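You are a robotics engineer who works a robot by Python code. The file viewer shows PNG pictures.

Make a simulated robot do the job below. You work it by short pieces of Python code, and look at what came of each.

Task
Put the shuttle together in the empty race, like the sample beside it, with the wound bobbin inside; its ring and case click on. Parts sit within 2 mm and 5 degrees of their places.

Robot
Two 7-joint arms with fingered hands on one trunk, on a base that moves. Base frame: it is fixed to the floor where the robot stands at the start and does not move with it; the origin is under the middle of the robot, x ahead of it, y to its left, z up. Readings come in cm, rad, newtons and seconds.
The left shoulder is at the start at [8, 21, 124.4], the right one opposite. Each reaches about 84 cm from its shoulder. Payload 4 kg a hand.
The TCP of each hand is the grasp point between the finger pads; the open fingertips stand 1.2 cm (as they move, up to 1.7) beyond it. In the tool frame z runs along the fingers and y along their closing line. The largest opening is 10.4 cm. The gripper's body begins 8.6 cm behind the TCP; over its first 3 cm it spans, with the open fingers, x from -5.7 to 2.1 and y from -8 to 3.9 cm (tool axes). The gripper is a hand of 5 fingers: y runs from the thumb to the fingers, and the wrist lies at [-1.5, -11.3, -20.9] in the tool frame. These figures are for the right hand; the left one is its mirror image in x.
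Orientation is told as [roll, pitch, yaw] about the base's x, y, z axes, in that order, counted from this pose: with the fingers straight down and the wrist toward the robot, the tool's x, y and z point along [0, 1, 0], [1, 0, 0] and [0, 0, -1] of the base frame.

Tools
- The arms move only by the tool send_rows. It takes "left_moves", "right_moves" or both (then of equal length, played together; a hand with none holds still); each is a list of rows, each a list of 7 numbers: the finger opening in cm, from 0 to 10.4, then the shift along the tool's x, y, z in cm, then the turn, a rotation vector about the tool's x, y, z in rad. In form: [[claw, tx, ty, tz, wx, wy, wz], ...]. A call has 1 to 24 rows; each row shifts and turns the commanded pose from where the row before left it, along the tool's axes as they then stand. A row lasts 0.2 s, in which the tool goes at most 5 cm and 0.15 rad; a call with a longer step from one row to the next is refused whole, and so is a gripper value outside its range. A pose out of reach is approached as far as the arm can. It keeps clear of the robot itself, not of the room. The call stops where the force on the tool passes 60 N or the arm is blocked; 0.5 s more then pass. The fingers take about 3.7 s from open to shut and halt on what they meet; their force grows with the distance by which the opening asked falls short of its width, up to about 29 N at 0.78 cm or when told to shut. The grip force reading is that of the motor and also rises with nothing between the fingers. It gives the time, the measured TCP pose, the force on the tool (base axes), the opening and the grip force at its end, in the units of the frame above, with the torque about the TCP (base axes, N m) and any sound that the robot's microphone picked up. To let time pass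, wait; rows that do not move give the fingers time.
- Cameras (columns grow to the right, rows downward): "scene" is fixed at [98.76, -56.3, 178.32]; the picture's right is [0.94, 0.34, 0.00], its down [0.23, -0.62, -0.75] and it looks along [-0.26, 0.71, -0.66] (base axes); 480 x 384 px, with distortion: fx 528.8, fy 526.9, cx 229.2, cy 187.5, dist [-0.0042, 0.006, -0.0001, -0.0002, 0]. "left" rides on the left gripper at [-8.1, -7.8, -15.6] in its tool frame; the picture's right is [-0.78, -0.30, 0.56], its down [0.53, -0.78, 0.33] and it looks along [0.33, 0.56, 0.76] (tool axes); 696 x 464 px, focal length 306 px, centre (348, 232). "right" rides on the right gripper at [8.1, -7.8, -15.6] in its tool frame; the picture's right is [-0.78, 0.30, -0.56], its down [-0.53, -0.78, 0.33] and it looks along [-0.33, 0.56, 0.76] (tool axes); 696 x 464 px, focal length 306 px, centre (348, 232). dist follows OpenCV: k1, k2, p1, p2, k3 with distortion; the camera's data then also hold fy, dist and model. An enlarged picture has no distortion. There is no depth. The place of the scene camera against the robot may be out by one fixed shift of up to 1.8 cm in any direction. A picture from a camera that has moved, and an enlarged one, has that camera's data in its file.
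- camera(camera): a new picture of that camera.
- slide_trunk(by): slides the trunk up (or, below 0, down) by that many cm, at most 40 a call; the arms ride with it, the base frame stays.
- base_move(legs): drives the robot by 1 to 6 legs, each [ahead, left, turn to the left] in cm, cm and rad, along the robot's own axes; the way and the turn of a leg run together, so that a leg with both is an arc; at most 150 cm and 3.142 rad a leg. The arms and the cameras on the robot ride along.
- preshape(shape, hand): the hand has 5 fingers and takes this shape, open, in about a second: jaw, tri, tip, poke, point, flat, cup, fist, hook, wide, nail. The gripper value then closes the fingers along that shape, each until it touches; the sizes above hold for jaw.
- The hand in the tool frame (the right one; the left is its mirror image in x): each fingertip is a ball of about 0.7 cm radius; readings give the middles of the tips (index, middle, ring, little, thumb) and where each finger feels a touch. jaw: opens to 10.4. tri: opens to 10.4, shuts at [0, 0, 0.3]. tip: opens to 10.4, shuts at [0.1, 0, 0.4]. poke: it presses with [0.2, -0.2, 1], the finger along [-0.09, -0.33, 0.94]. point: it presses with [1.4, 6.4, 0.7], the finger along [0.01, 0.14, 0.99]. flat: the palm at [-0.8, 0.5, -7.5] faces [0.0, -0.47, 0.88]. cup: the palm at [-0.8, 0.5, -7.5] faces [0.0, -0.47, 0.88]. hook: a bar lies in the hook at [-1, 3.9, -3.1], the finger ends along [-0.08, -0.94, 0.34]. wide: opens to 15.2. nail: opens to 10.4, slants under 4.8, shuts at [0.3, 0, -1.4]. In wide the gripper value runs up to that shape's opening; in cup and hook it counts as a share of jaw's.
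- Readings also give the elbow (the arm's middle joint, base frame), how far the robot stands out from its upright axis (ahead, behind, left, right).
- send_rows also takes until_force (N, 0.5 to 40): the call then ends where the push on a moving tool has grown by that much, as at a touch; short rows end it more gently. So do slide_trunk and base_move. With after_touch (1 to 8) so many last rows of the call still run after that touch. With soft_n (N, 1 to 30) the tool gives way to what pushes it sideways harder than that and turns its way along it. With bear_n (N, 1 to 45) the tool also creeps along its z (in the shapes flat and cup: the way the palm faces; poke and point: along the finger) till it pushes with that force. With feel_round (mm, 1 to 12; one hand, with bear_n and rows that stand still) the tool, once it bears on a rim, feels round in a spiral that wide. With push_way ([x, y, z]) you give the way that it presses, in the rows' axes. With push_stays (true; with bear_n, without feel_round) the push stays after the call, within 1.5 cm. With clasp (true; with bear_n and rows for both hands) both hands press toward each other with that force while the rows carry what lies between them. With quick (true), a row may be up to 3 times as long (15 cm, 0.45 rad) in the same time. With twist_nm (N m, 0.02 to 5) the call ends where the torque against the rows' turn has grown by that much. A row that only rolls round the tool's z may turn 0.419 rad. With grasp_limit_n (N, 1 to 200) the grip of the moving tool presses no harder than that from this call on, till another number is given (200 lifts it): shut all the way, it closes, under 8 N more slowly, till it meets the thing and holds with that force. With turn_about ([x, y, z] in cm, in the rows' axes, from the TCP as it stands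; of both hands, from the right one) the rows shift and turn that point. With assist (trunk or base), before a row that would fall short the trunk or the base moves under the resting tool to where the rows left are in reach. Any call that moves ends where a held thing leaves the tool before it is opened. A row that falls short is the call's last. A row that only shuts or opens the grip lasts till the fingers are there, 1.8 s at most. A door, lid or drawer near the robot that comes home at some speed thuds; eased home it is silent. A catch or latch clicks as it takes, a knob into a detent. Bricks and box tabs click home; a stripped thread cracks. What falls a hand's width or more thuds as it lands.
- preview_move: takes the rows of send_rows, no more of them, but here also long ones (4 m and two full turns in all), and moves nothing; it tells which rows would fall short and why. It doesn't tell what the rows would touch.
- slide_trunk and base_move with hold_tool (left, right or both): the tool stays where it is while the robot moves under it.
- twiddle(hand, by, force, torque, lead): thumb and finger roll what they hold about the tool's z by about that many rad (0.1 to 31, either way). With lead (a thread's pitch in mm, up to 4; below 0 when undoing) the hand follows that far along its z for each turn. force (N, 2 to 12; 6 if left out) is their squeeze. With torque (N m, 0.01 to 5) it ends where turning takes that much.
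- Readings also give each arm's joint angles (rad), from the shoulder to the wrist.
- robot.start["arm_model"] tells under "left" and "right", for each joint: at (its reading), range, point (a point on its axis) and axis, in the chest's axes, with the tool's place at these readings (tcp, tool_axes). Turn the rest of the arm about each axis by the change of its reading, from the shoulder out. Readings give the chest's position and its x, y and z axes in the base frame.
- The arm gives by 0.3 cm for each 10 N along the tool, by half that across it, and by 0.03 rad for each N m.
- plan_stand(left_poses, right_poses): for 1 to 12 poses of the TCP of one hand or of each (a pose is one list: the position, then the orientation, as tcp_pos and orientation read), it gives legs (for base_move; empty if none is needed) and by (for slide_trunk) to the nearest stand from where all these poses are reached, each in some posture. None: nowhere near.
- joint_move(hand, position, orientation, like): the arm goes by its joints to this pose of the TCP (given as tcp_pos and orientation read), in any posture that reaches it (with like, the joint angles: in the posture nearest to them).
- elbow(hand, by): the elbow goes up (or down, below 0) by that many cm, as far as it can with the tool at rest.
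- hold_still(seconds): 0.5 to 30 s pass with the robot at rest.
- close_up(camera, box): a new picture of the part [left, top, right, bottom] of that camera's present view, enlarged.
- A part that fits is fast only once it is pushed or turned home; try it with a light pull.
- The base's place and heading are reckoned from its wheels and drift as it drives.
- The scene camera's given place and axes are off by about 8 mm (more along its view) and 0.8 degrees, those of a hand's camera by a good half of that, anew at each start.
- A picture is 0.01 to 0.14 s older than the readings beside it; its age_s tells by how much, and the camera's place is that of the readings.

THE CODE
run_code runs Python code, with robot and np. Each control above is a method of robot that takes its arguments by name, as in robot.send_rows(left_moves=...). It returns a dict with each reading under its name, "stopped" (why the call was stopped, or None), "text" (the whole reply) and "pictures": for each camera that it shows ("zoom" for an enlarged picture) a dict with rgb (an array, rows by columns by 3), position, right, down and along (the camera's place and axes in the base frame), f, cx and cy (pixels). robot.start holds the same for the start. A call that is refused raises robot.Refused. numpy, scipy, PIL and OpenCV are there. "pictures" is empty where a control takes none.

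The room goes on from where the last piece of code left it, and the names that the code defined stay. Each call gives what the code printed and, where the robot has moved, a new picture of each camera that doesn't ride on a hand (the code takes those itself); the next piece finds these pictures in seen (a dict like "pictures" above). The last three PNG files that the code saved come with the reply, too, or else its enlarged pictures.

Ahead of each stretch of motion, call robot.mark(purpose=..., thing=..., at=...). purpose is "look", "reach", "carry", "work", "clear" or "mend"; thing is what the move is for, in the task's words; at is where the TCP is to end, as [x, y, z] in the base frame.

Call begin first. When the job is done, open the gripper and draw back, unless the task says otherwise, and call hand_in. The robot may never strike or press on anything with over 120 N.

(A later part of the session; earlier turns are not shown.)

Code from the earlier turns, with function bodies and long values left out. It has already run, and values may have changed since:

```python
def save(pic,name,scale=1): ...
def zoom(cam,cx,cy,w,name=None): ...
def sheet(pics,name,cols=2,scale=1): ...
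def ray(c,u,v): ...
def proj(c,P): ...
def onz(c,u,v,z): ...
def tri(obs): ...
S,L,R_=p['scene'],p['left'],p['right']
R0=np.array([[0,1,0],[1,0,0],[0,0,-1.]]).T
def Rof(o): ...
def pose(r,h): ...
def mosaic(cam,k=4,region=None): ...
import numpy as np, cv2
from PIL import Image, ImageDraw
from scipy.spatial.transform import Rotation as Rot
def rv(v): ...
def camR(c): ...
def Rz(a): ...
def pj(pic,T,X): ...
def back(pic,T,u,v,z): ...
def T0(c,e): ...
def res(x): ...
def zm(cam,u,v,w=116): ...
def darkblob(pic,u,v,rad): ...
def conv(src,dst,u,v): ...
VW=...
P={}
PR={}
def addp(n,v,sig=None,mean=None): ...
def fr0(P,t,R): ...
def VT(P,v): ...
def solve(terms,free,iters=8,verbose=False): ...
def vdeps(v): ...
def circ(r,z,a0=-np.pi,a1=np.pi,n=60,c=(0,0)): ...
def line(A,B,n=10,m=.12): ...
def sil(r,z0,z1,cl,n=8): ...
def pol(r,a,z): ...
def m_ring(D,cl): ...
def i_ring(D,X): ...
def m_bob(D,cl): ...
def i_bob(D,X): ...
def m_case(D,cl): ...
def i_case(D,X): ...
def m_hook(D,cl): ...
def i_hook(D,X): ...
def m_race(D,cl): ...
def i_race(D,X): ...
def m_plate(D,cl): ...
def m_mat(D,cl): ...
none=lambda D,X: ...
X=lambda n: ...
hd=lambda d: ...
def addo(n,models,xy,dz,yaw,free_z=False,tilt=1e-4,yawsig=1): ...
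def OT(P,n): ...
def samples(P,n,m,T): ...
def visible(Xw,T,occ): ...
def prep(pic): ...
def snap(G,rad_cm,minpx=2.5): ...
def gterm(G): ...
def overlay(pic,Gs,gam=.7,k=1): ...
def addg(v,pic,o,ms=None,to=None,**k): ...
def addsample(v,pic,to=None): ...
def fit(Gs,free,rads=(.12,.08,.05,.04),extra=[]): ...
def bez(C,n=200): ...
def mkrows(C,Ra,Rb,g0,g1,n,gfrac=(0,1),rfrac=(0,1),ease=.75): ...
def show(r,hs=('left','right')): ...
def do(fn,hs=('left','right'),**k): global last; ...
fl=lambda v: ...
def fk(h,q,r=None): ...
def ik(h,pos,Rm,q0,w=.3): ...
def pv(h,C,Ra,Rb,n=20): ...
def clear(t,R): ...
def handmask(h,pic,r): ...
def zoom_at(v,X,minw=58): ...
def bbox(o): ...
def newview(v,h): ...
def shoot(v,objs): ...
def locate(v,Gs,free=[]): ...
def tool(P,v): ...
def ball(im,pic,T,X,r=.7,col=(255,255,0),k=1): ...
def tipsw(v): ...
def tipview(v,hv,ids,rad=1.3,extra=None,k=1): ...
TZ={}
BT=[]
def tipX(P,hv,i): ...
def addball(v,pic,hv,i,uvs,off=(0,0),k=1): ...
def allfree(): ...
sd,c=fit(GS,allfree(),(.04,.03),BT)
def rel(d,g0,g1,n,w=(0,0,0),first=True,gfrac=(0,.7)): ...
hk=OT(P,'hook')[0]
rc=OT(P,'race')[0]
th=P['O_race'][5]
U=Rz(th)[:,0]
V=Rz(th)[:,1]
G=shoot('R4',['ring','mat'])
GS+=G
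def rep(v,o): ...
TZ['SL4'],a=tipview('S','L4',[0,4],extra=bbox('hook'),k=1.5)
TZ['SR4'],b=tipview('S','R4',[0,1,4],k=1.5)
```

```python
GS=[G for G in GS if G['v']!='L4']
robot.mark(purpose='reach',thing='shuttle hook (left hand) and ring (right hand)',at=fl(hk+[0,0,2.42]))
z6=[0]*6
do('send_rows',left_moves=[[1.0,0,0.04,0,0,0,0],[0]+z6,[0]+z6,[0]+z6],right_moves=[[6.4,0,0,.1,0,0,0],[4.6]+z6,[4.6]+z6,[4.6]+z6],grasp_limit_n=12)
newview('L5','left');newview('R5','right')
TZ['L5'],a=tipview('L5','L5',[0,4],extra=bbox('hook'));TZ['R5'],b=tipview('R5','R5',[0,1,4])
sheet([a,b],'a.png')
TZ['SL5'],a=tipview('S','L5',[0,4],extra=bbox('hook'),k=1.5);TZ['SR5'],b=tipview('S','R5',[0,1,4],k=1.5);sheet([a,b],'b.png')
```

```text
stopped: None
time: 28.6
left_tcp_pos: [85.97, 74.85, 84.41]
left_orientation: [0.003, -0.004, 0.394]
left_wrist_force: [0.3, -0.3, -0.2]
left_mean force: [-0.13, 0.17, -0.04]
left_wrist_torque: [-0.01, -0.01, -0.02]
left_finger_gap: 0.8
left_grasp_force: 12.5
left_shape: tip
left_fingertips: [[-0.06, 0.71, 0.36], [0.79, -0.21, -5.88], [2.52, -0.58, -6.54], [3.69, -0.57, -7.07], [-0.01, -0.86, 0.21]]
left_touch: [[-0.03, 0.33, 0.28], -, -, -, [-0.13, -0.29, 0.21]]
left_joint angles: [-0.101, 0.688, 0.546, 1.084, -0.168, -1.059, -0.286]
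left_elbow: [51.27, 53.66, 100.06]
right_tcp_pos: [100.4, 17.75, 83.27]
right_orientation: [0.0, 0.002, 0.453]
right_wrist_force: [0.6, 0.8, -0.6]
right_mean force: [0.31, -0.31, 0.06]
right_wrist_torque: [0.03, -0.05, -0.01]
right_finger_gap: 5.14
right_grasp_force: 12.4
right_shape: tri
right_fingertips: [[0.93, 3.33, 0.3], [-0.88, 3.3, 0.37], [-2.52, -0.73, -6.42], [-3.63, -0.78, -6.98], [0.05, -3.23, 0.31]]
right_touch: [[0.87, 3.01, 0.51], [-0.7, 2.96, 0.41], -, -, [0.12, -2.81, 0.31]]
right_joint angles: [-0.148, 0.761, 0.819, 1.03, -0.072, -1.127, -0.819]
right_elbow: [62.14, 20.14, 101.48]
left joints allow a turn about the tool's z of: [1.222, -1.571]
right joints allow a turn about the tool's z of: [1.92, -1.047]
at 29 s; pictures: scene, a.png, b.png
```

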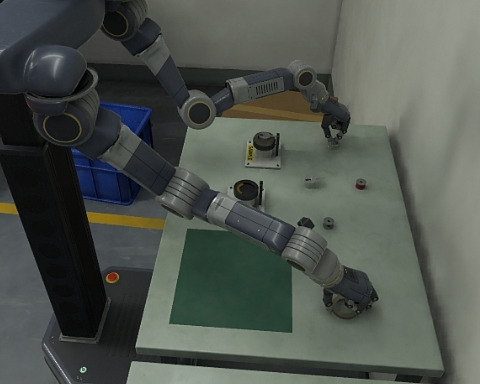

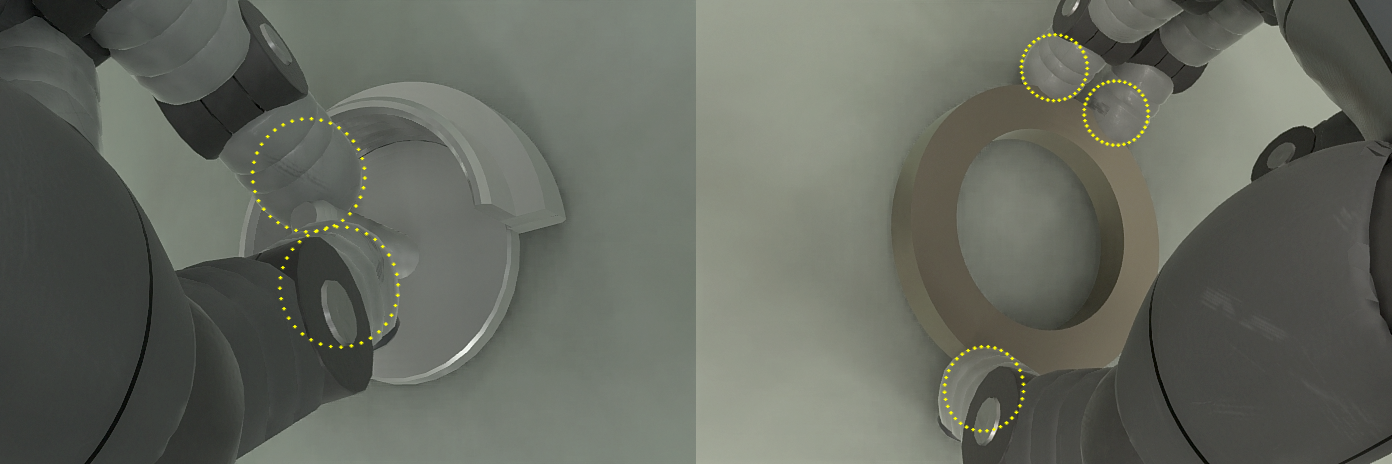

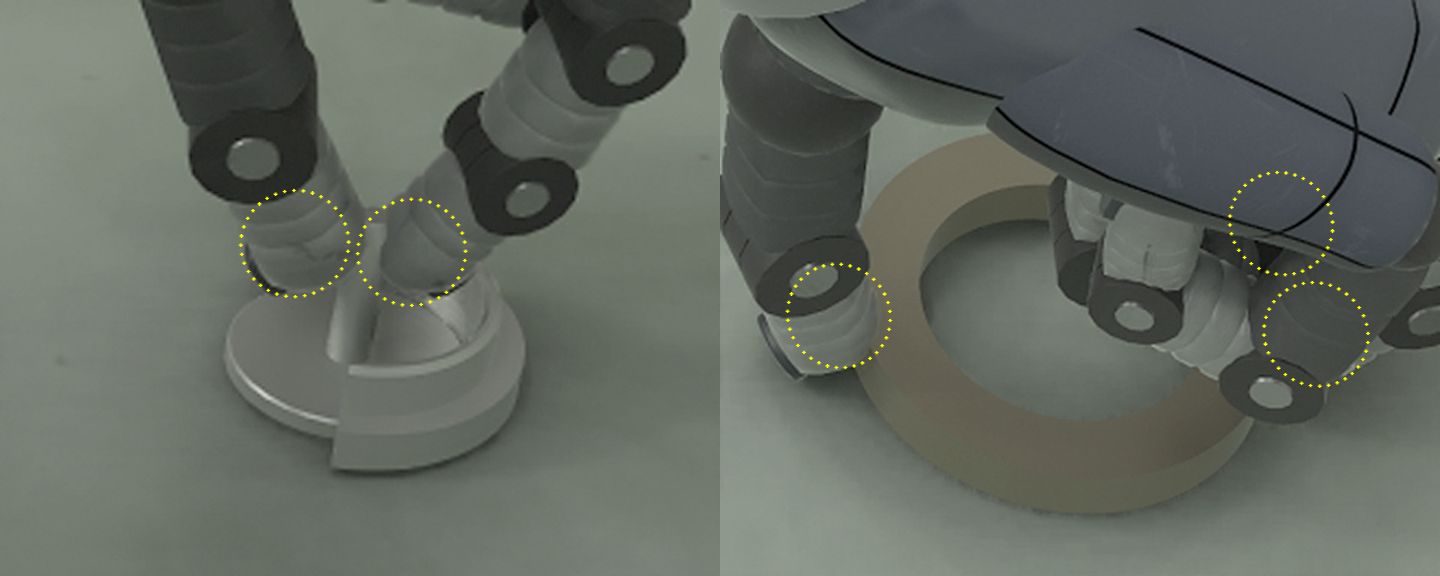

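```python
robot.mark(purpose='carry',thing='shuttle hook (left hand) and ring (right hand)',at=fl(rc+[0,0,7.42]))
do('send_rows',left_moves=[[0,0,0,-d,0,0,0] for d in (.3,.6,.9,1.0)],right_moves=[[4.6,0,0,-d,0,0,0] for d in (.3,.6,.9,1.0)])
newview('L6','left');newview('R6','right')
def fingermask(v):
    w=VW[v];h=w['cam'];mk=w['mask'].astype('uint8');T=VT(P,v);t,R=tool(P,v);tp=np.array(w['read'][h+'_fingertips']);sh=w['read'][h+'_shape']
    for i in ([0,4] if sh in('tip','nail') else [0,1,4]):
        base=np.array([0,-3.2,-7.]) if i==4 else np.array([tp[i][0],max(tp[i][1]*.4+3.2,0),-3.5])
        for s in np.linspace(0,1,12):
            X=t+R@(tp[i]*(1-s)+base*s);u=pj(w['pic'],T,X);rr=((.8+.9*s**.7) if i==4 else (.72+.45*s))*w['pic']['f']/((X-T[0])@T[1][:,2])
            cv2.circle(mk,(int(u[0]),int(u[1])),int(round(rr)),1,-1)
    w['mask']=mk.astype(bool)
def held(v,name,model,tl_,yawrel=0,rads=(.25,.15,.08,.04,.03),scene=False,others=[],tilt=(0,0),skip=None):
    """fit the pose of a held part; tl_ = guess of its origin in the tool frame"""
    t,R=tool(P,v);X=t+R@tl_;n='h_'+name;yaw=np.arctan2(R[1,1],R[0,1])+yawrel
    addo(n,[model],X,X[2]-P['zt'][0],yaw,True,.1,.2 if model in('hook','case') else 1e-4);P['O_'+n][3:5]=tilt;PR['O_'+n][1][:3]=.3
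    Gs=[];zs=[]
    for vv in [v]+(['S'] if scene else [])+others:
        z=zoom_at(vv,bbox(n),32 if vv=='S' else 58);addg(vv,z,n,to=Gs,skip=skip);zs.append(z)
    sd,c=fit(Gs,['O_'+n],rads);rephold(v,n,sd,Gs);return Gs,zs
def rephold(v,n,sd,Gs):
    t,R=tool(P,v);to,Ro=OT(P,n)
    print(n,P['O_'+n],'sd',sd['O_'+n],'\n in tool',R.T@(to-t),'axis in tool',-R.T@Ro[:,2],'yawrel',round(P['O_'+n][5]-np.arctan2(R[1,1],R[0,1]),3),'inl',[(G['v'],len(G['I']),float((abs(gterm(G)[1](P))<1.2).mean().round(2))) for G in Gs if len(G['I'])])
for v in ['L6','R6']: fingermask(v)
G=shoot('L6',['wound']);locate('L6',G)
G=shoot('R6',['mat']);locate('R6',G)
Ga,za=held('L6','hook','hook',[0,0,2.42],scene=True);Gb,zb=held('R6','ring','ring',[0,0,1.2])
sheet([overlay(za[0],Ga),overlay(zb[0],Gb)],'a.png');sheet([overlay(za[1],Ga),overlay(zoom_at('S',bbox('h_ring'),40),[])],'b.png',2,1.5)
```

```text
stopped: None
time: 29.8
left_tcp_pos: [85.83, 74.64, 87.19]
left_orientation: [0.003, -0.002, 0.394]
left_wrist_force: [0.0, 0.3, -0.6]
left_wrist_torque: [0.02, -0.04, -0.02]
left_finger_gap: 0.8
left_grasp_force: 11.7
left_shape: tip
left_fingertips: [[-0.06, 0.71, 0.36], [0.79, -0.21, -5.88], [2.52, -0.42, -6.63], [3.69, -0.57, -7.07], [-0.01, -0.86, 0.21]]
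left_touch: [[-0.14, 0.26, 0.32], -, -, -, [-0.07, -0.33, 0.16]]
left_joint angles: [-0.105, 0.712, 0.538, 1.145, -0.178, -1.14, -0.281]
left_elbow: [52.03, 53.16, 100.48]
right_tcp_pos: [100.47, 17.75, 86.03]
right_orientation: [-0.001, 0.003, 0.455]
right_wrist_force: [-0.4, 0.6, -1.7]
right_wrist_torque: [-0.02, -0.03, -0.04]
right_finger_gap: 5.13
right_grasp_force: 12.1
right_shape: tri
right_fingertips: [[0.93, 3.33, 0.3], [-0.88, 3.3, 0.37], [-2.58, -0.33, -6.67], [-3.71, -0.53, -7.04], [0.05, -3.23, 0.31]]
right_touch: [[0.76, 2.92, 0.37], [-0.68, 2.93, 0.4], -, -, [0.1, -2.79, 0.34]]
right_joint angles: [-0.155, 0.785, 0.801, 1.093, -0.091, -1.206, -0.794]
right_elbow: [62.21, 20.81, 102.25]
left joints allow a turn about the tool's z of: [1.222, -1.571]
right joints allow a turn about the tool's z of: [1.92, -1.047]
L6 [-0.    -0.052 -0.086 -0.001  0.    -0.   ] n 142 med 0.18 inl 0.97
R6 [-0.118 -0.032  0.016 -0.     0.    -0.   ] n 15 med 0.01 inl 1.0
h_hook [85.974 74.794  2.674 -0.026  0.017  0.435] sd [0.006 0.01  0.01  0.004 0.005 0.004] 
 in tool [ 0.08  -0.032  2.464] axis in tool [-0.019 -0.027  0.999] yawrel 0.041 inl [('L6', 82, 0.72), ('S', 161, 0.56)]
h_ring [100.697  17.828   2.685  -0.01   -0.03    0.456] sd [0.037 0.01  0.053 0.007 0.006 0.   ] 
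 in tool [-0.148  0.174  1.366] axis in tool [-0.021  0.025  0.999] yawrel -0.0 inl [('R6', 116, 0.67)]
at 30 s; pictures: scene, a.png, b.png
```

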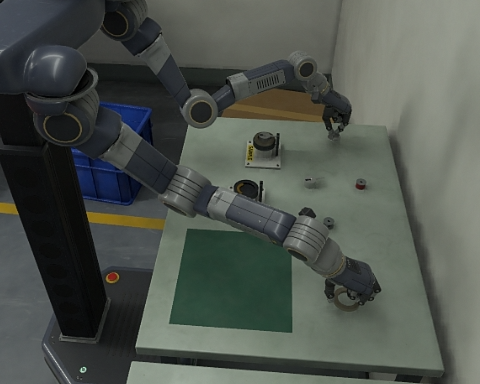

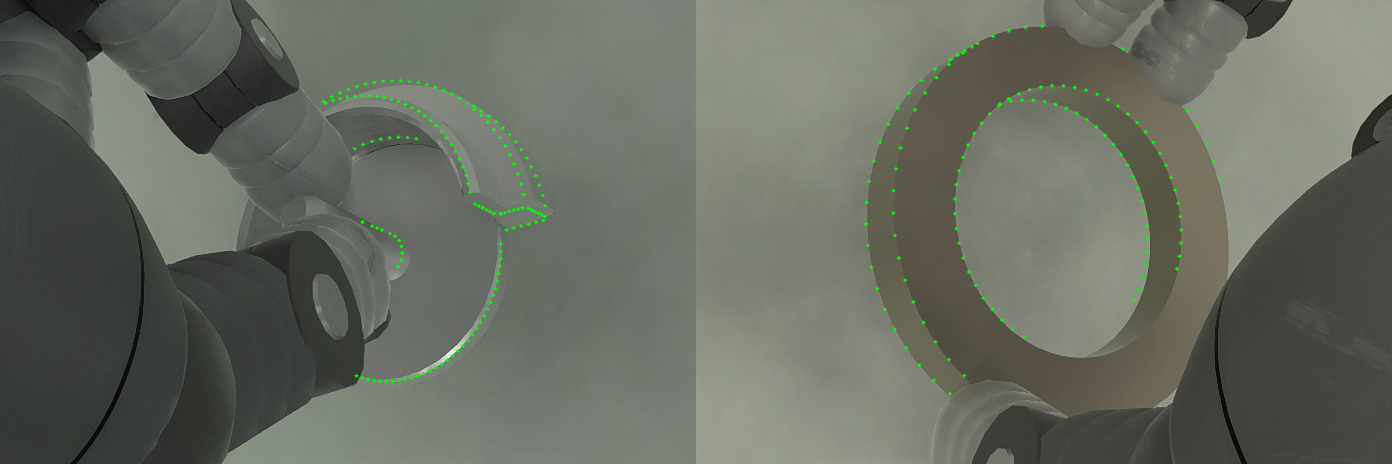

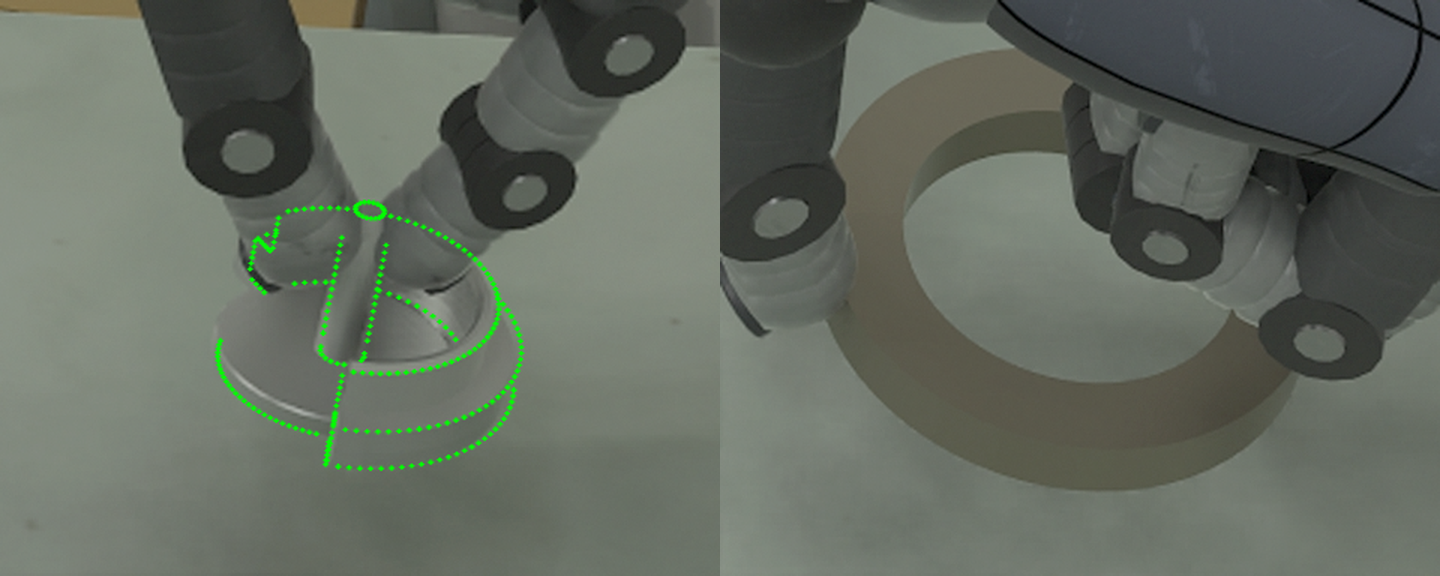

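```python
tl,Rl=tool(P,'L6');tr,Rr=tool(P,'R6')
Zv=np.array([0,0,1.])
gl=rc+9.2*Zv-0.05*V+0.05*U;gr=rc+0*U-20*V+12*Zv
CL=[tl,tl+9*Zv-3*V,gl+5*U+9*V+5*Zv,gl+6*Zv,gl];CR=[tr,tr+7*Zv,gr+8*U-4*V+1*Zv,gr]
rowsL=mkrows(CL,Rl,Rof([0,0,th-.01]),0,0,20,ease=.9);rowsR=mkrows(CR,Rr,Rof([0,0,th+1.13]),4.6,4.6,20,ease=.9)
print(((bez(CL,21)-rc)@Rz(th)).round(1)[10:])
print(robot.preview_move(left_moves=rowsL,right_moves=rowsR)['text'])
```

```text
[[ 9.5 11.3 13.6]
 [ 7.7  9.4 13.7]
 [ 6.1  7.6 13.7]
 [ 4.7  5.9 13.5]
 [ 3.4  4.4 13.3]
 [ 2.3  3.1 13. ]
 [ 1.5  2.  12.5]
 [ 0.8  1.1 12. ]
 [ 0.4  0.5 11.2]
 [ 0.1  0.1 10.3]
 [ 0.1 -0.   9.2]]
every row is in reach
left fingertips at the last pose, as now bent (base frame): [[70.5, 41.6, 91.0], [69.4, 42.3, 97.2], [68.8, 43.9, 97.9], [68.3, 45.0, 98.3], [69.1, 41.3, 91.1]]
right fingertips at the last pose, as now bent (base frame): [[74.8, 25.5, 93.5], [76.6, 25.2, 93.5], [77.5, 21.3, 100.5], [78.6, 21.0, 100.9], [74.4, 18.9, 93.6]]
at 30 s; pictures: scene
```

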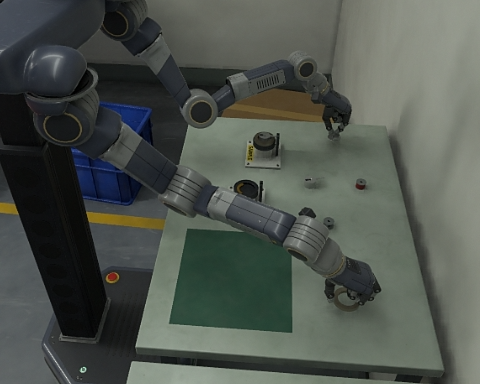

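```python
robot.mark(purpose='carry',thing='shuttle hook (left hand) and ring (right hand)',at=fl(gl))
do('send_rows',left_moves=rowsL,right_moves=rowsR)
sheet([newview('L7','left'),newview('R7','right')],'a.png')
for v in ['L7','R7']: fingermask(v)
G7l=shoot('L7',['race','case','wound','empty','mat']);locate('L7',G7l)
G7r=shoot('R7',['race','srace','case','wound','empty','mat']);locate('R7',G7r)
sheet([overlay(VW['L7']['z']['race'],G7l),overlay(VW['R7']['z']['race'],G7r),overlay(VW['L7']['z']['race_pl'],G7l),overlay(VW['R7']['z']['race_pl'],G7r)],'b.png')
```

```text
stopped: None
time: 34.4
left_tcp_pos: [69.94, 41.49, 91.32]
left_orientation: [-0.005, 0.0, 0.257]
left_wrist_force: [0.7, 0.6, -0.8]
left_wrist_torque: [-0.03, 0.03, -0.02]
left_finger_gap: 0.76
left_grasp_force: 12.4
left_shape: tip
left_fingertips: [[-0.33, 0.69, 0.33], [0.9, -0.26, -5.87], [2.52, -0.42, -6.63], [3.69, -0.57, -7.07], [-0.17, -0.83, 0.2]]
left_touch: [[-0.35, 0.25, 0.36], -, -, -, [-0.21, -0.32, 0.16]]
left_joint angles: [-0.922, 0.168, 0.248, 1.974, -0.415, -1.59, 0.539]
left_elbow: [36.07, 49.32, 94.56]
right_tcp_pos: [75.1, 22.1, 93.88]
right_orientation: [0.0, -0.001, 1.394]
right_wrist_force: [0.2, 0.0, -1.7]
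right_wrist_torque: [-0.01, -0.04, -0.04]
right_finger_gap: 5.05
right_grasp_force: 11.7
right_shape: tri
right_fingertips: [[0.93, 3.33, 0.3], [-0.88, 3.3, 0.37], [-2.58, -0.33, -6.67], [-3.71, -0.53, -7.04], [0.0, -3.34, 0.32]]
right_touch: [[0.72, 2.95, 0.43], [-0.73, 2.83, 0.44], -, -, [-0.03, -2.81, 0.41]]
right_joint angles: [0.103, 0.311, 0.195, 1.913, 0.651, -2.014, -1.079]
right_elbow: [51.8, 12.67, 95.43]
left joints allow a turn about the tool's z of: [4.189, -2.967]
right joints allow a turn about the tool's z of: [2.094, 0.0]
L7 [ 0.102 -0.026 -0.106 -0.     0.    -0.001] n 754 med 0.44 inl 0.88
R7 [ 0.055  0.15   0.055 -0.002  0.001 -0.   ] n 985 med 0.49 inl 0.78
at 34 s; pictures: scene, a.png, b.png
```

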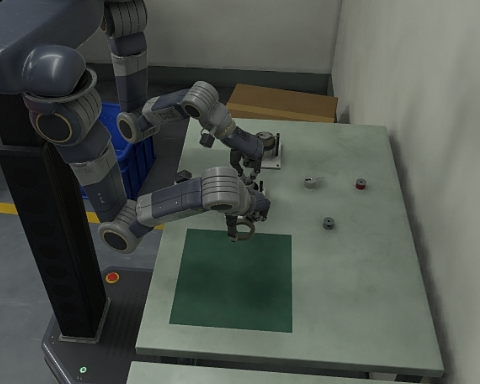

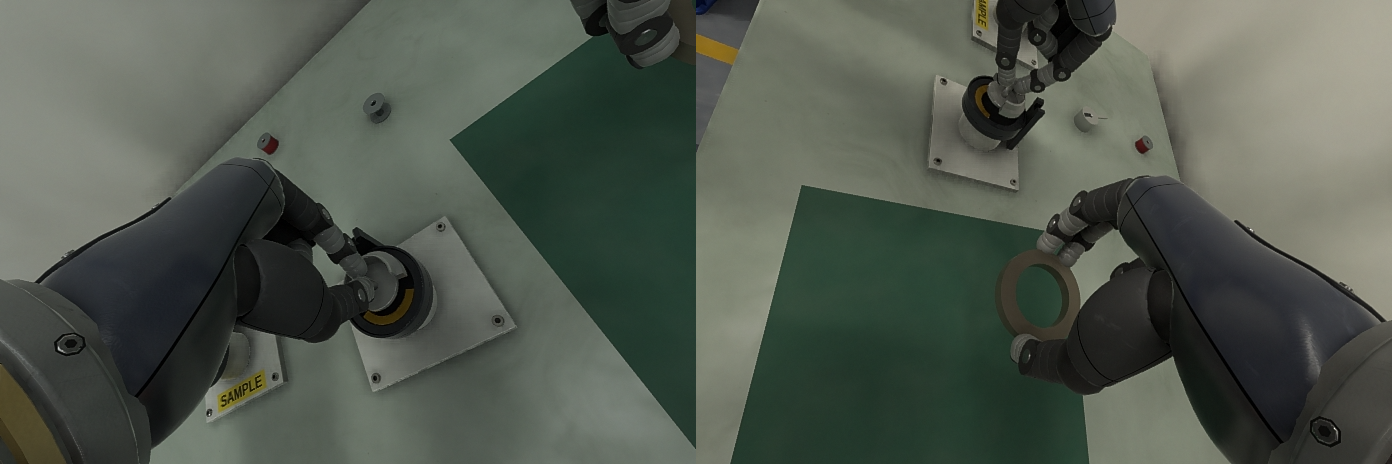

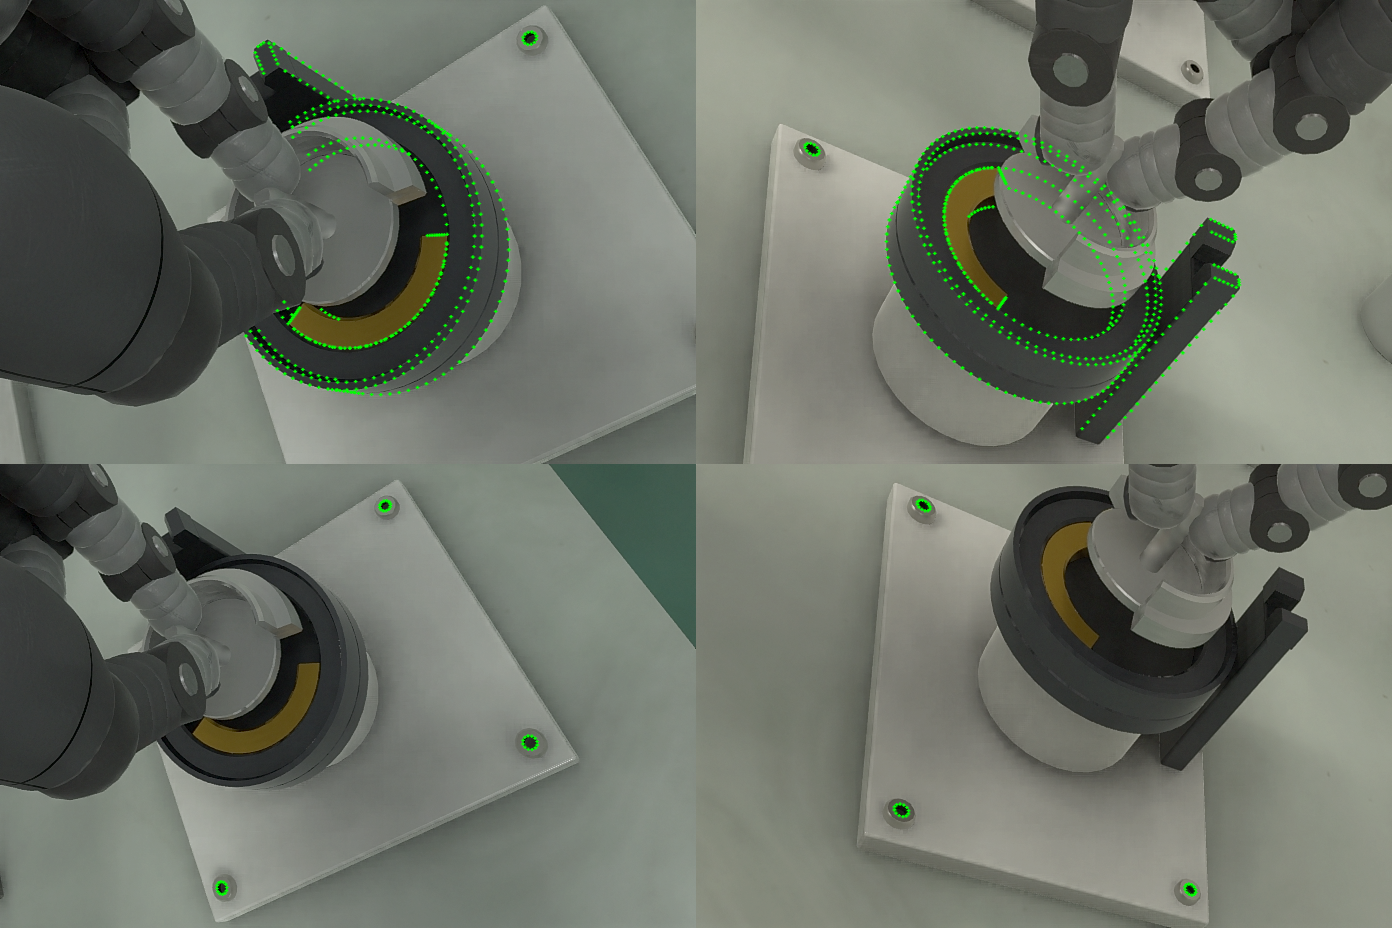

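```python
def score(Gs):
    return sum(np.exp(-.5*(gterm(G)[1](P)/.8)**2).sum() for G in Gs if len(G['I']))
def multi(n,Gs,N=25,sig=(.12,.12,.1,.05,.05,.08),seed=0):
    rng=np.random.default_rng(seed);k='O_'+n;best=(-1,P[k].copy());msk=PR[k][1]>2e-3
    for i in range(N):
        P[k]=best[1]+(rng.normal(size=6)*sig*msk*(1 if i<N*.6 else .4) if i else 0)
        fit(Gs,[k],(.1,.05,.03));s=score(Gs)
        if s>best[0]:best=(s,P[k].copy())
    P[k]=best[1];sd,c=fit(Gs,[k],(.03,.025));return sd
def inrace(n):
    t,R=OT(P,n);Q=Rz(th);print('IN RACE',n,(t-rc)@Q,'axis',R[:,2]@Q,'yaw',round(P['O_'+n][5]-th,3))
Ga,za=held('L7','hook','hook',[-.2,0,2.46],others=['R7'])
sd=multi('h_hook',Ga);rephold('L7','h_hook',sd,Ga);inrace('h_hook')
sheet([overlay(z,Ga) for z in za]+[overlay(z,[]) for z in za],'a.png')
```

```text
h_hook [69.792 41.206  6.9   -0.049  0.063  0.313] sd [0.005 0.007 0.009 0.004 0.004 0.005] 
 in tool [-0.213 -0.181  2.458] axis in tool [-0.023 -0.071  0.997] yawrel 0.055 inl [('L7', 133, 0.9), ('R7', 189, 0.83)]
h_hook [69.79  41.204  6.9   -0.05   0.064  0.387] sd [0.004 0.007 0.008 0.003 0.004 0.003] 
 in tool [-0.214 -0.184  2.458] axis in tool [-0.024 -0.072  0.997] yawrel 0.129 inl [('L7', 148, 0.94), ('R7', 205, 0.87)]
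IN RACE h_hook [-0.176 -0.262  6.9  ] axis [0.075 0.031 0.997] yaw 0.121
at 34 s; pictures: a.png
```

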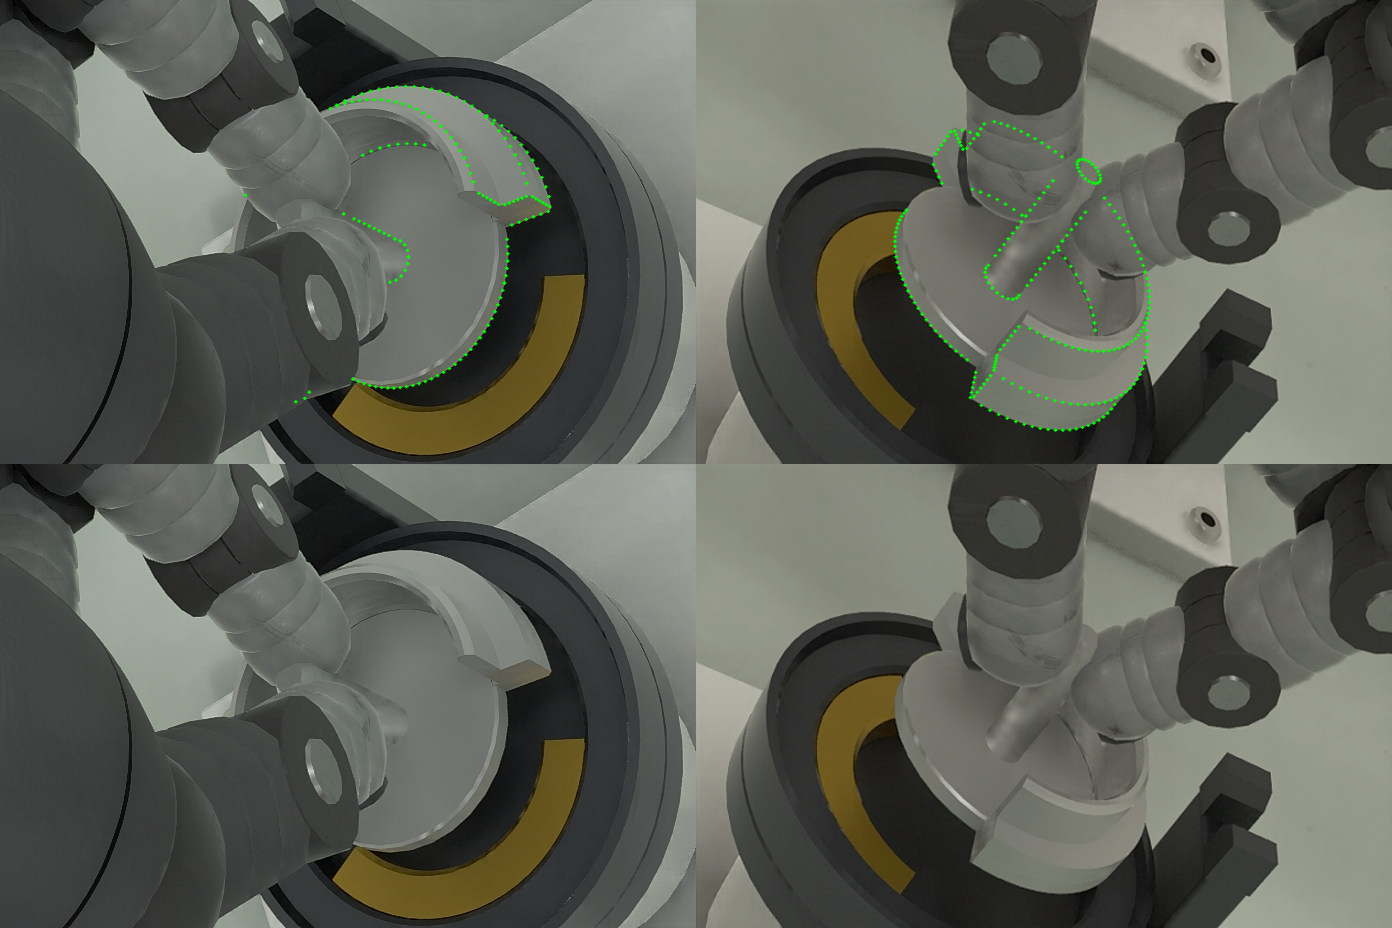

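```python
def toward(v,n,z,yaw=None,k=1.,off=(0,0)):
    t,R=tool(P,v);to,Ro=OT(P,n);Rg=Rz(P['O_'+n][5] if yaw is None else yaw)
    Q=rv(k*Rot.from_matrix(Rg@Ro.T).as_rotvec());t2=rc+z*Zv+off[0]*U+off[1]*V+Q@(t-to)
    return R.T@(t2-t),Rot.from_matrix(R.T@Q@R).as_rotvec(),t2
def inhand(v,n):
    t,R=tool(P,v);to,Ro=OT(P,n);return R.T@(to-t),R.T@Ro
cnt=[7]
def measure(h,name,model,IH,other=None,N=12,scene=False,objs=('race','empty','wound','mat'),skip=None):
    cnt[0]+=1;v=h[0].upper()+str(cnt[0]);newview(v,h);fingermask(v);G=shoot(v,objs);n='h_'+name
    locate(v,G);VW[v]['G']=G
    t,R=tool(P,v);X=t+R@IH[0];Ro=R@IH[1];a=np.cross(Zv,Ro[:,2]);yaw=Rot.from_matrix(rv(-a)@Ro).as_rotvec()[2]
    addo(n,[model],X,X[2]-P['zt'][0],yaw,True,.06,.2 if model in('hook','case') else 1e-4);P['O_'+n][3:5]=a[:2];PR['O_'+n][0][3:5]=a[:2];PR['O_'+n][1][:3]=.3
    Gs=[];zs=[]
    for vv in [v]+([other] if other else [])+(['S'] if scene else []):
        z=zoom_at(vv,bbox(n),32 if vv=='S' else 58);addg(vv,z,n,to=Gs,occ=OCC,skip=skip);zs.append(z)
    sd=multi(n,Gs,N,sig=(.08,.08,.08,.03,.03,.06));rephold(v,n,sd,Gs);inrace(n)
    sheet([overlay(z,Gs) for z in zs[:2]]+[overlay(z,[]) for z in zs[:2]],'a.png');return v
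OCC=['race']
d,w,t2=toward('L7','h_hook',5.8,th-.015);print(d,w,t2);IH=inhand('L7','h_hook')
robot.mark(purpose='carry',thing='shuttle hook',at=fl(t2-.8*Zv))
do('send_rows',('left',),left_moves=rel(d,0,0,5,w),until_force=4)
v=measure('left','hook','hook',IH,'R7')
```

```text
[0.191 0.013 1.085] [-0.076  0.027  0.136] [69.877 41.657 90.259]
stopped: None
time: 35.9
left_tcp_pos: [69.82, 41.68, 90.29]
left_orientation: [0.03, -0.076, 0.115]
left_wrist_force: [0.3, -0.5, -0.8]
left_wrist_torque: [0.02, 0.01, 0.01]
left_finger_gap: 0.76
left_grasp_force: 11.5
left_shape: tip
left_fingertips: [[-0.33, 0.69, 0.33], [0.9, -0.26, -5.87], [2.52, -0.42, -6.63], [3.69, -0.57, -7.07], [-0.17, -0.83, 0.2]]
left_touch: [[-0.26, 0.31, 0.26], -, -, -, [-0.22, -0.29, 0.19]]
left_joint angles: [-0.915, 0.065, 0.234, 2.004, -0.382, -1.435, 0.447]
left_elbow: [33.43, 50.9, 94.33]
left joints allow a turn about the tool's z of: [1.745, -3.142]
L8 [-0.007  0.09  -0.001 -0.     0.001 -0.001] n 603 med 0.32 inl 0.9
h_hook [69.803 41.564  5.86   0.001  0.004  0.244] sd [0.005 0.007 0.008 0.003 0.004 0.003] 
 in tool [-0.229 -0.203  2.449] axis in tool [-0.028 -0.077  0.997] yawrel 0.129 inl [('L8', 148, 0.9), ('R7', 219, 0.78)]
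IN RACE h_hook [-0.069  0.082  5.86 ] axis [ 0.004 -0.002  1.   ] yaw -0.022
at 36 s; pictures: scene, a.png
```

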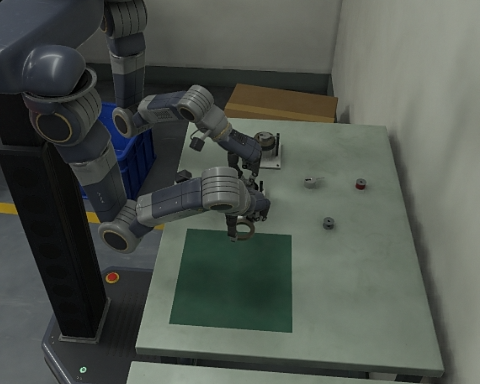

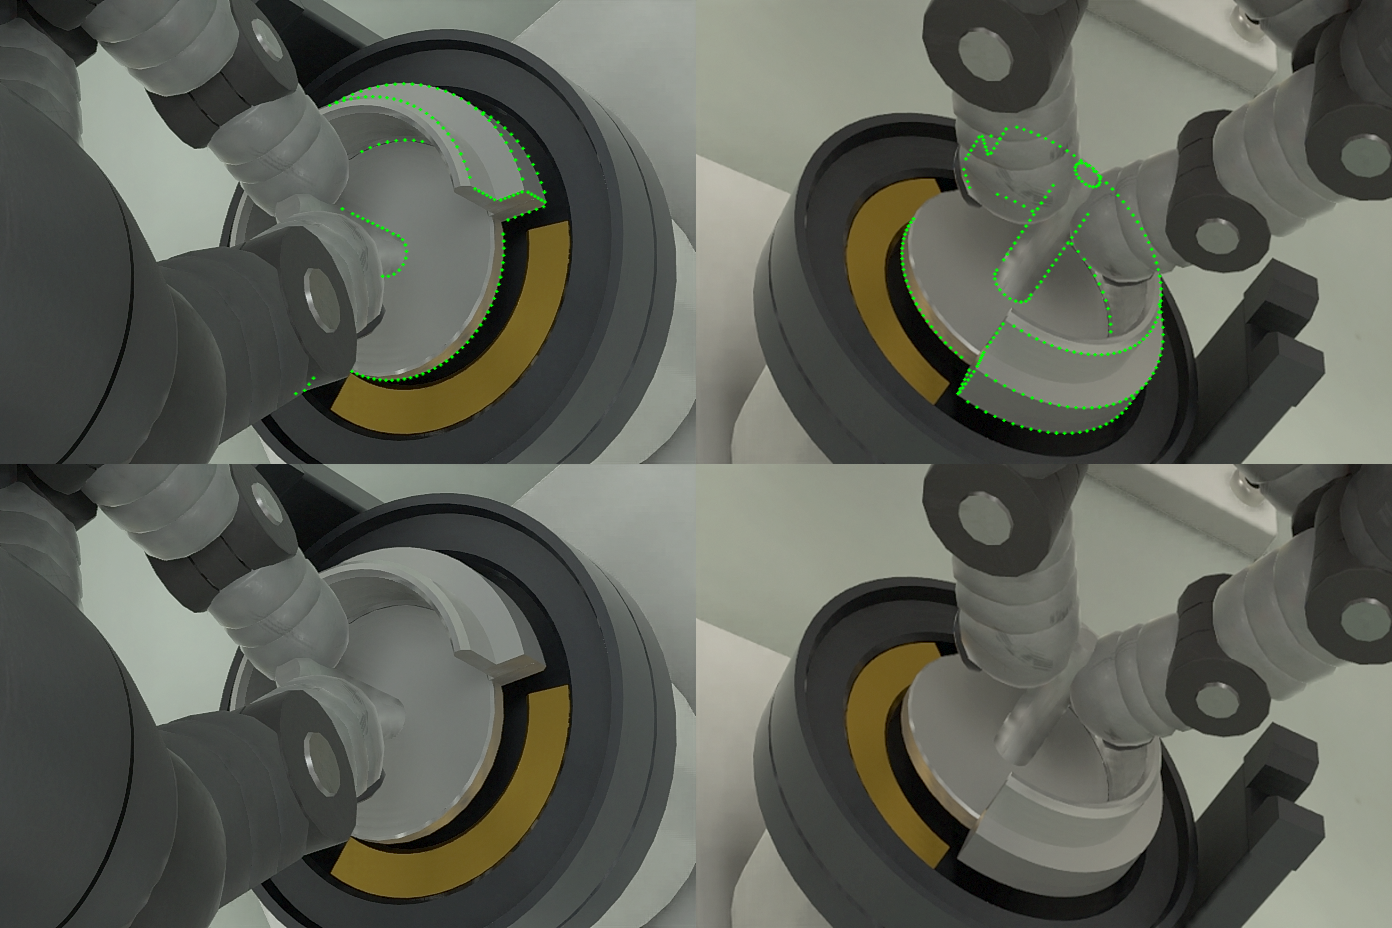

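```python
def wrows(v,t2,w,g,lat,ver):
    """rows to world target t2 with given fractions of the sideways and of the vertical way"""
    t,R=tool(P,v);D=t2-t;X=[t]+[t+D*[a,a,b] for a,b in zip(lat,ver)];Rs=[R]+[R@rv(np.array(w)*a) for a in lat]
    return [fl([g,*(Rs[i].T@(X[i+1]-X[i])),*Rot.from_matrix(Rs[i].T@Rs[i+1]).as_rotvec()]) for i in range(len(lat))]
d,w,t2=toward(v,'h_hook',4.96,th-.005,off=(-.01,.01));print(d,w,t2);IH=inhand(v,'h_hook')
robot.mark(purpose='carry',thing='shuttle hook',at=fl(t2))
do('send_rows',('left',),left_moves=wrows(v,t2,w,0,[.8,1,1,1,1,1],[.12,.28,.48,.68,.87,1]),until_force=3.5)
v=measure('left','hook','hook',IH,'R7')
```

```text
[-0.085 -0.009  0.899] [-0.003  0.    -0.018] [69.871 41.67  89.412]
stopped: None
time: 37.4
left_tcp_pos: [69.81, 41.7, 89.44]
left_orientation: [0.032, -0.076, 0.134]
left_wrist_force: [-0.4, 0.6, 2.7]
left_wrist_torque: [0.02, 0.01, 0.02]
left_finger_gap: 0.62
left_grasp_force: 11.4
left_shape: tip
left_fingertips: [[-0.33, 0.69, 0.33], [0.9, -0.26, -5.87], [2.52, -0.42, -6.63], [3.69, -0.57, -7.07], [-0.17, -0.83, 0.2]]
left_touch: [[-0.28, 0.28, 0.31], -, -, -, [-0.25, -0.31, 0.36]]
left_joint angles: [-0.918, 0.054, 0.229, 1.979, -0.398, -1.414, 0.485]
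left_elbow: [33.23, 51.68, 94.17]
left joints allow a turn about the tool's z of: [4.189, -3.142]
L9 [ 0.071 -0.041  0.102 -0.001  0.001 -0.002] n 581 med 0.43 inl 0.89
h_hook [69.923 41.503  4.998  0.002  0.     0.281] sd [0.006 0.008 0.009 0.003 0.004 0.003] 
 in tool [-0.253 -0.165  2.472] axis in tool [-0.028 -0.071  0.997] yawrel 0.148 inl [('L9', 105, 0.8), ('R7', 158, 0.82)]
IN RACE h_hook [ 0.031 -0.008  4.997] axis [-0.    -0.002  1.   ] yaw 0.014
at 37 s; pictures: scene, a.png
```

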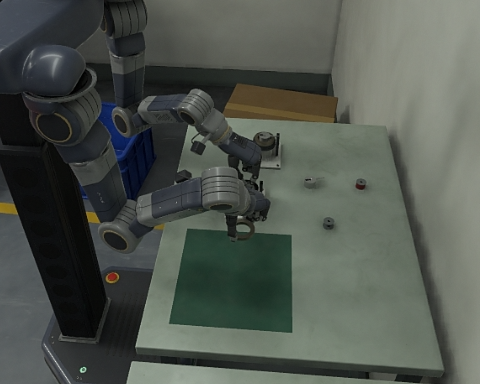

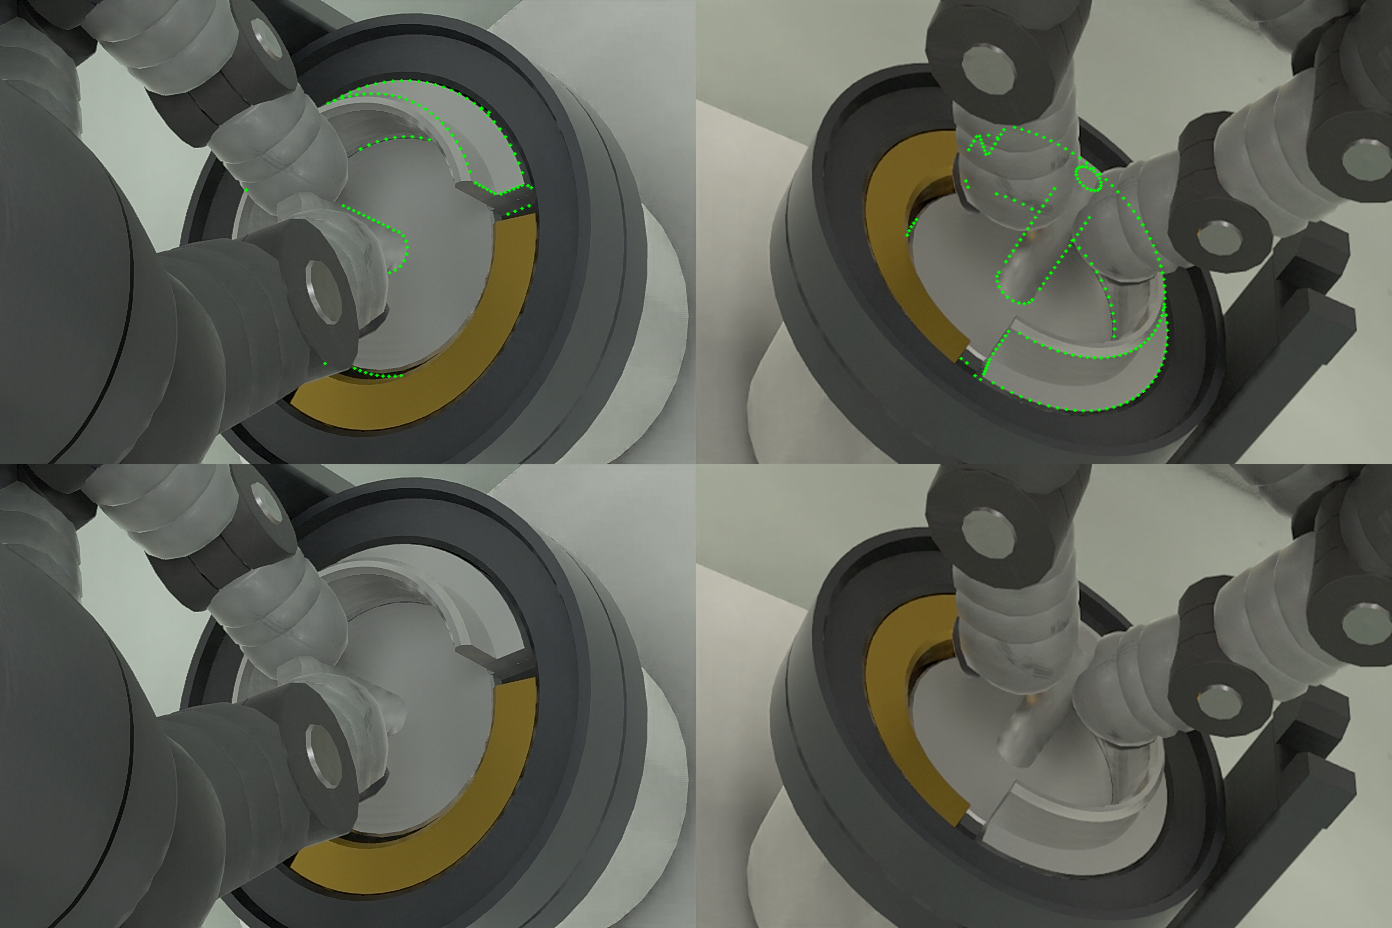

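```python
t,R=tool(P,v);t2=t+3.2*Zv
robot.mark(purpose='clear',thing='shuttle hook',at=fl(t2))
do('send_rows',('left',),left_moves=[[1.3]+z6]+wrows(v,t2,[0,0,0],1.3,[0,0,0,0],[.12,.37,.68,1]))
addo('ahook',['hook'],P['O_h_hook'][:2],5.0,P['O_h_hook'][5],True,.02,.2)
Gs=[];z=zoom_at('R7',bbox('ahook'));addg('R7',z,'ahook',to=Gs,occ=['race']);PR['O_ahook'][1][2]=.02
sd=multi('ahook',Gs,12,(.04,.04,.01,.01,.01,.06));inrace('ahook');sheet([overlay(z,Gs),overlay(z,[])],'a.png')
Gb,zb=held('R7','ring','ring',[-.1,0.1,1.3]);sd=multi('h_ring',Gb,12);rephold('R7','h_ring',sd,Gb);inrace('h_ring');sheet([overlay(zb[0],Gb),overlay(zb[0],[])],'b.png')
```

```text
stopped: None
time: 39.5
left_tcp_pos: [69.8, 41.56, 92.66]
left_orientation: [0.032, -0.076, 0.134]
left_wrist_force: [0.9, 0.4, -0.1]
left_wrist_torque: [0.0, -0.01, 0.03]
left_finger_gap: 1.53
left_grasp_force: 0.1
left_shape: tip
left_fingertips: [[-0.1, 1.35, 0.34], [0.79, -0.28, -4.83], [2.49, -0.74, -5.7], [3.58, -0.83, -6.19], [-0.02, -1.39, 0.27]]
left_joint angles: [-0.908, 0.124, 0.225, 2.037, -0.401, -1.522, 0.424]
left_elbow: [34.73, 50.33, 94.45]
left joints allow a turn about the tool's z of: [4.189, -3.142]
IN RACE ahook [ 0.02  -0.019  5.006] axis [-0.002 -0.003  1.   ] yaw 0.015
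h_ring [75.271 22.453 10.482  0.034 -0.003  1.394] sd [0.028 0.025 0.051 0.007 0.006 0.   ] 
 in tool [-0.146  0.155  1.384] axis in tool [0.004 0.035 0.999] yawrel -0.0 inl [('R7', 120, 0.66)]
h_ring [75.271 22.451 10.492  0.034 -0.005  1.394] sd [0.027 0.024 0.05  0.006 0.006 0.   ] 
 in tool [-0.146  0.152  1.375] axis in tool [0.002 0.035 0.999] yawrel -0.0 inl [('R7', 119, 0.66)]
IN RACE h_ring [  0.176 -19.796  10.491] axis [-0.014 -0.031  0.999] yaw 1.128
at 39 s; pictures: scene, a.png, b.png
```

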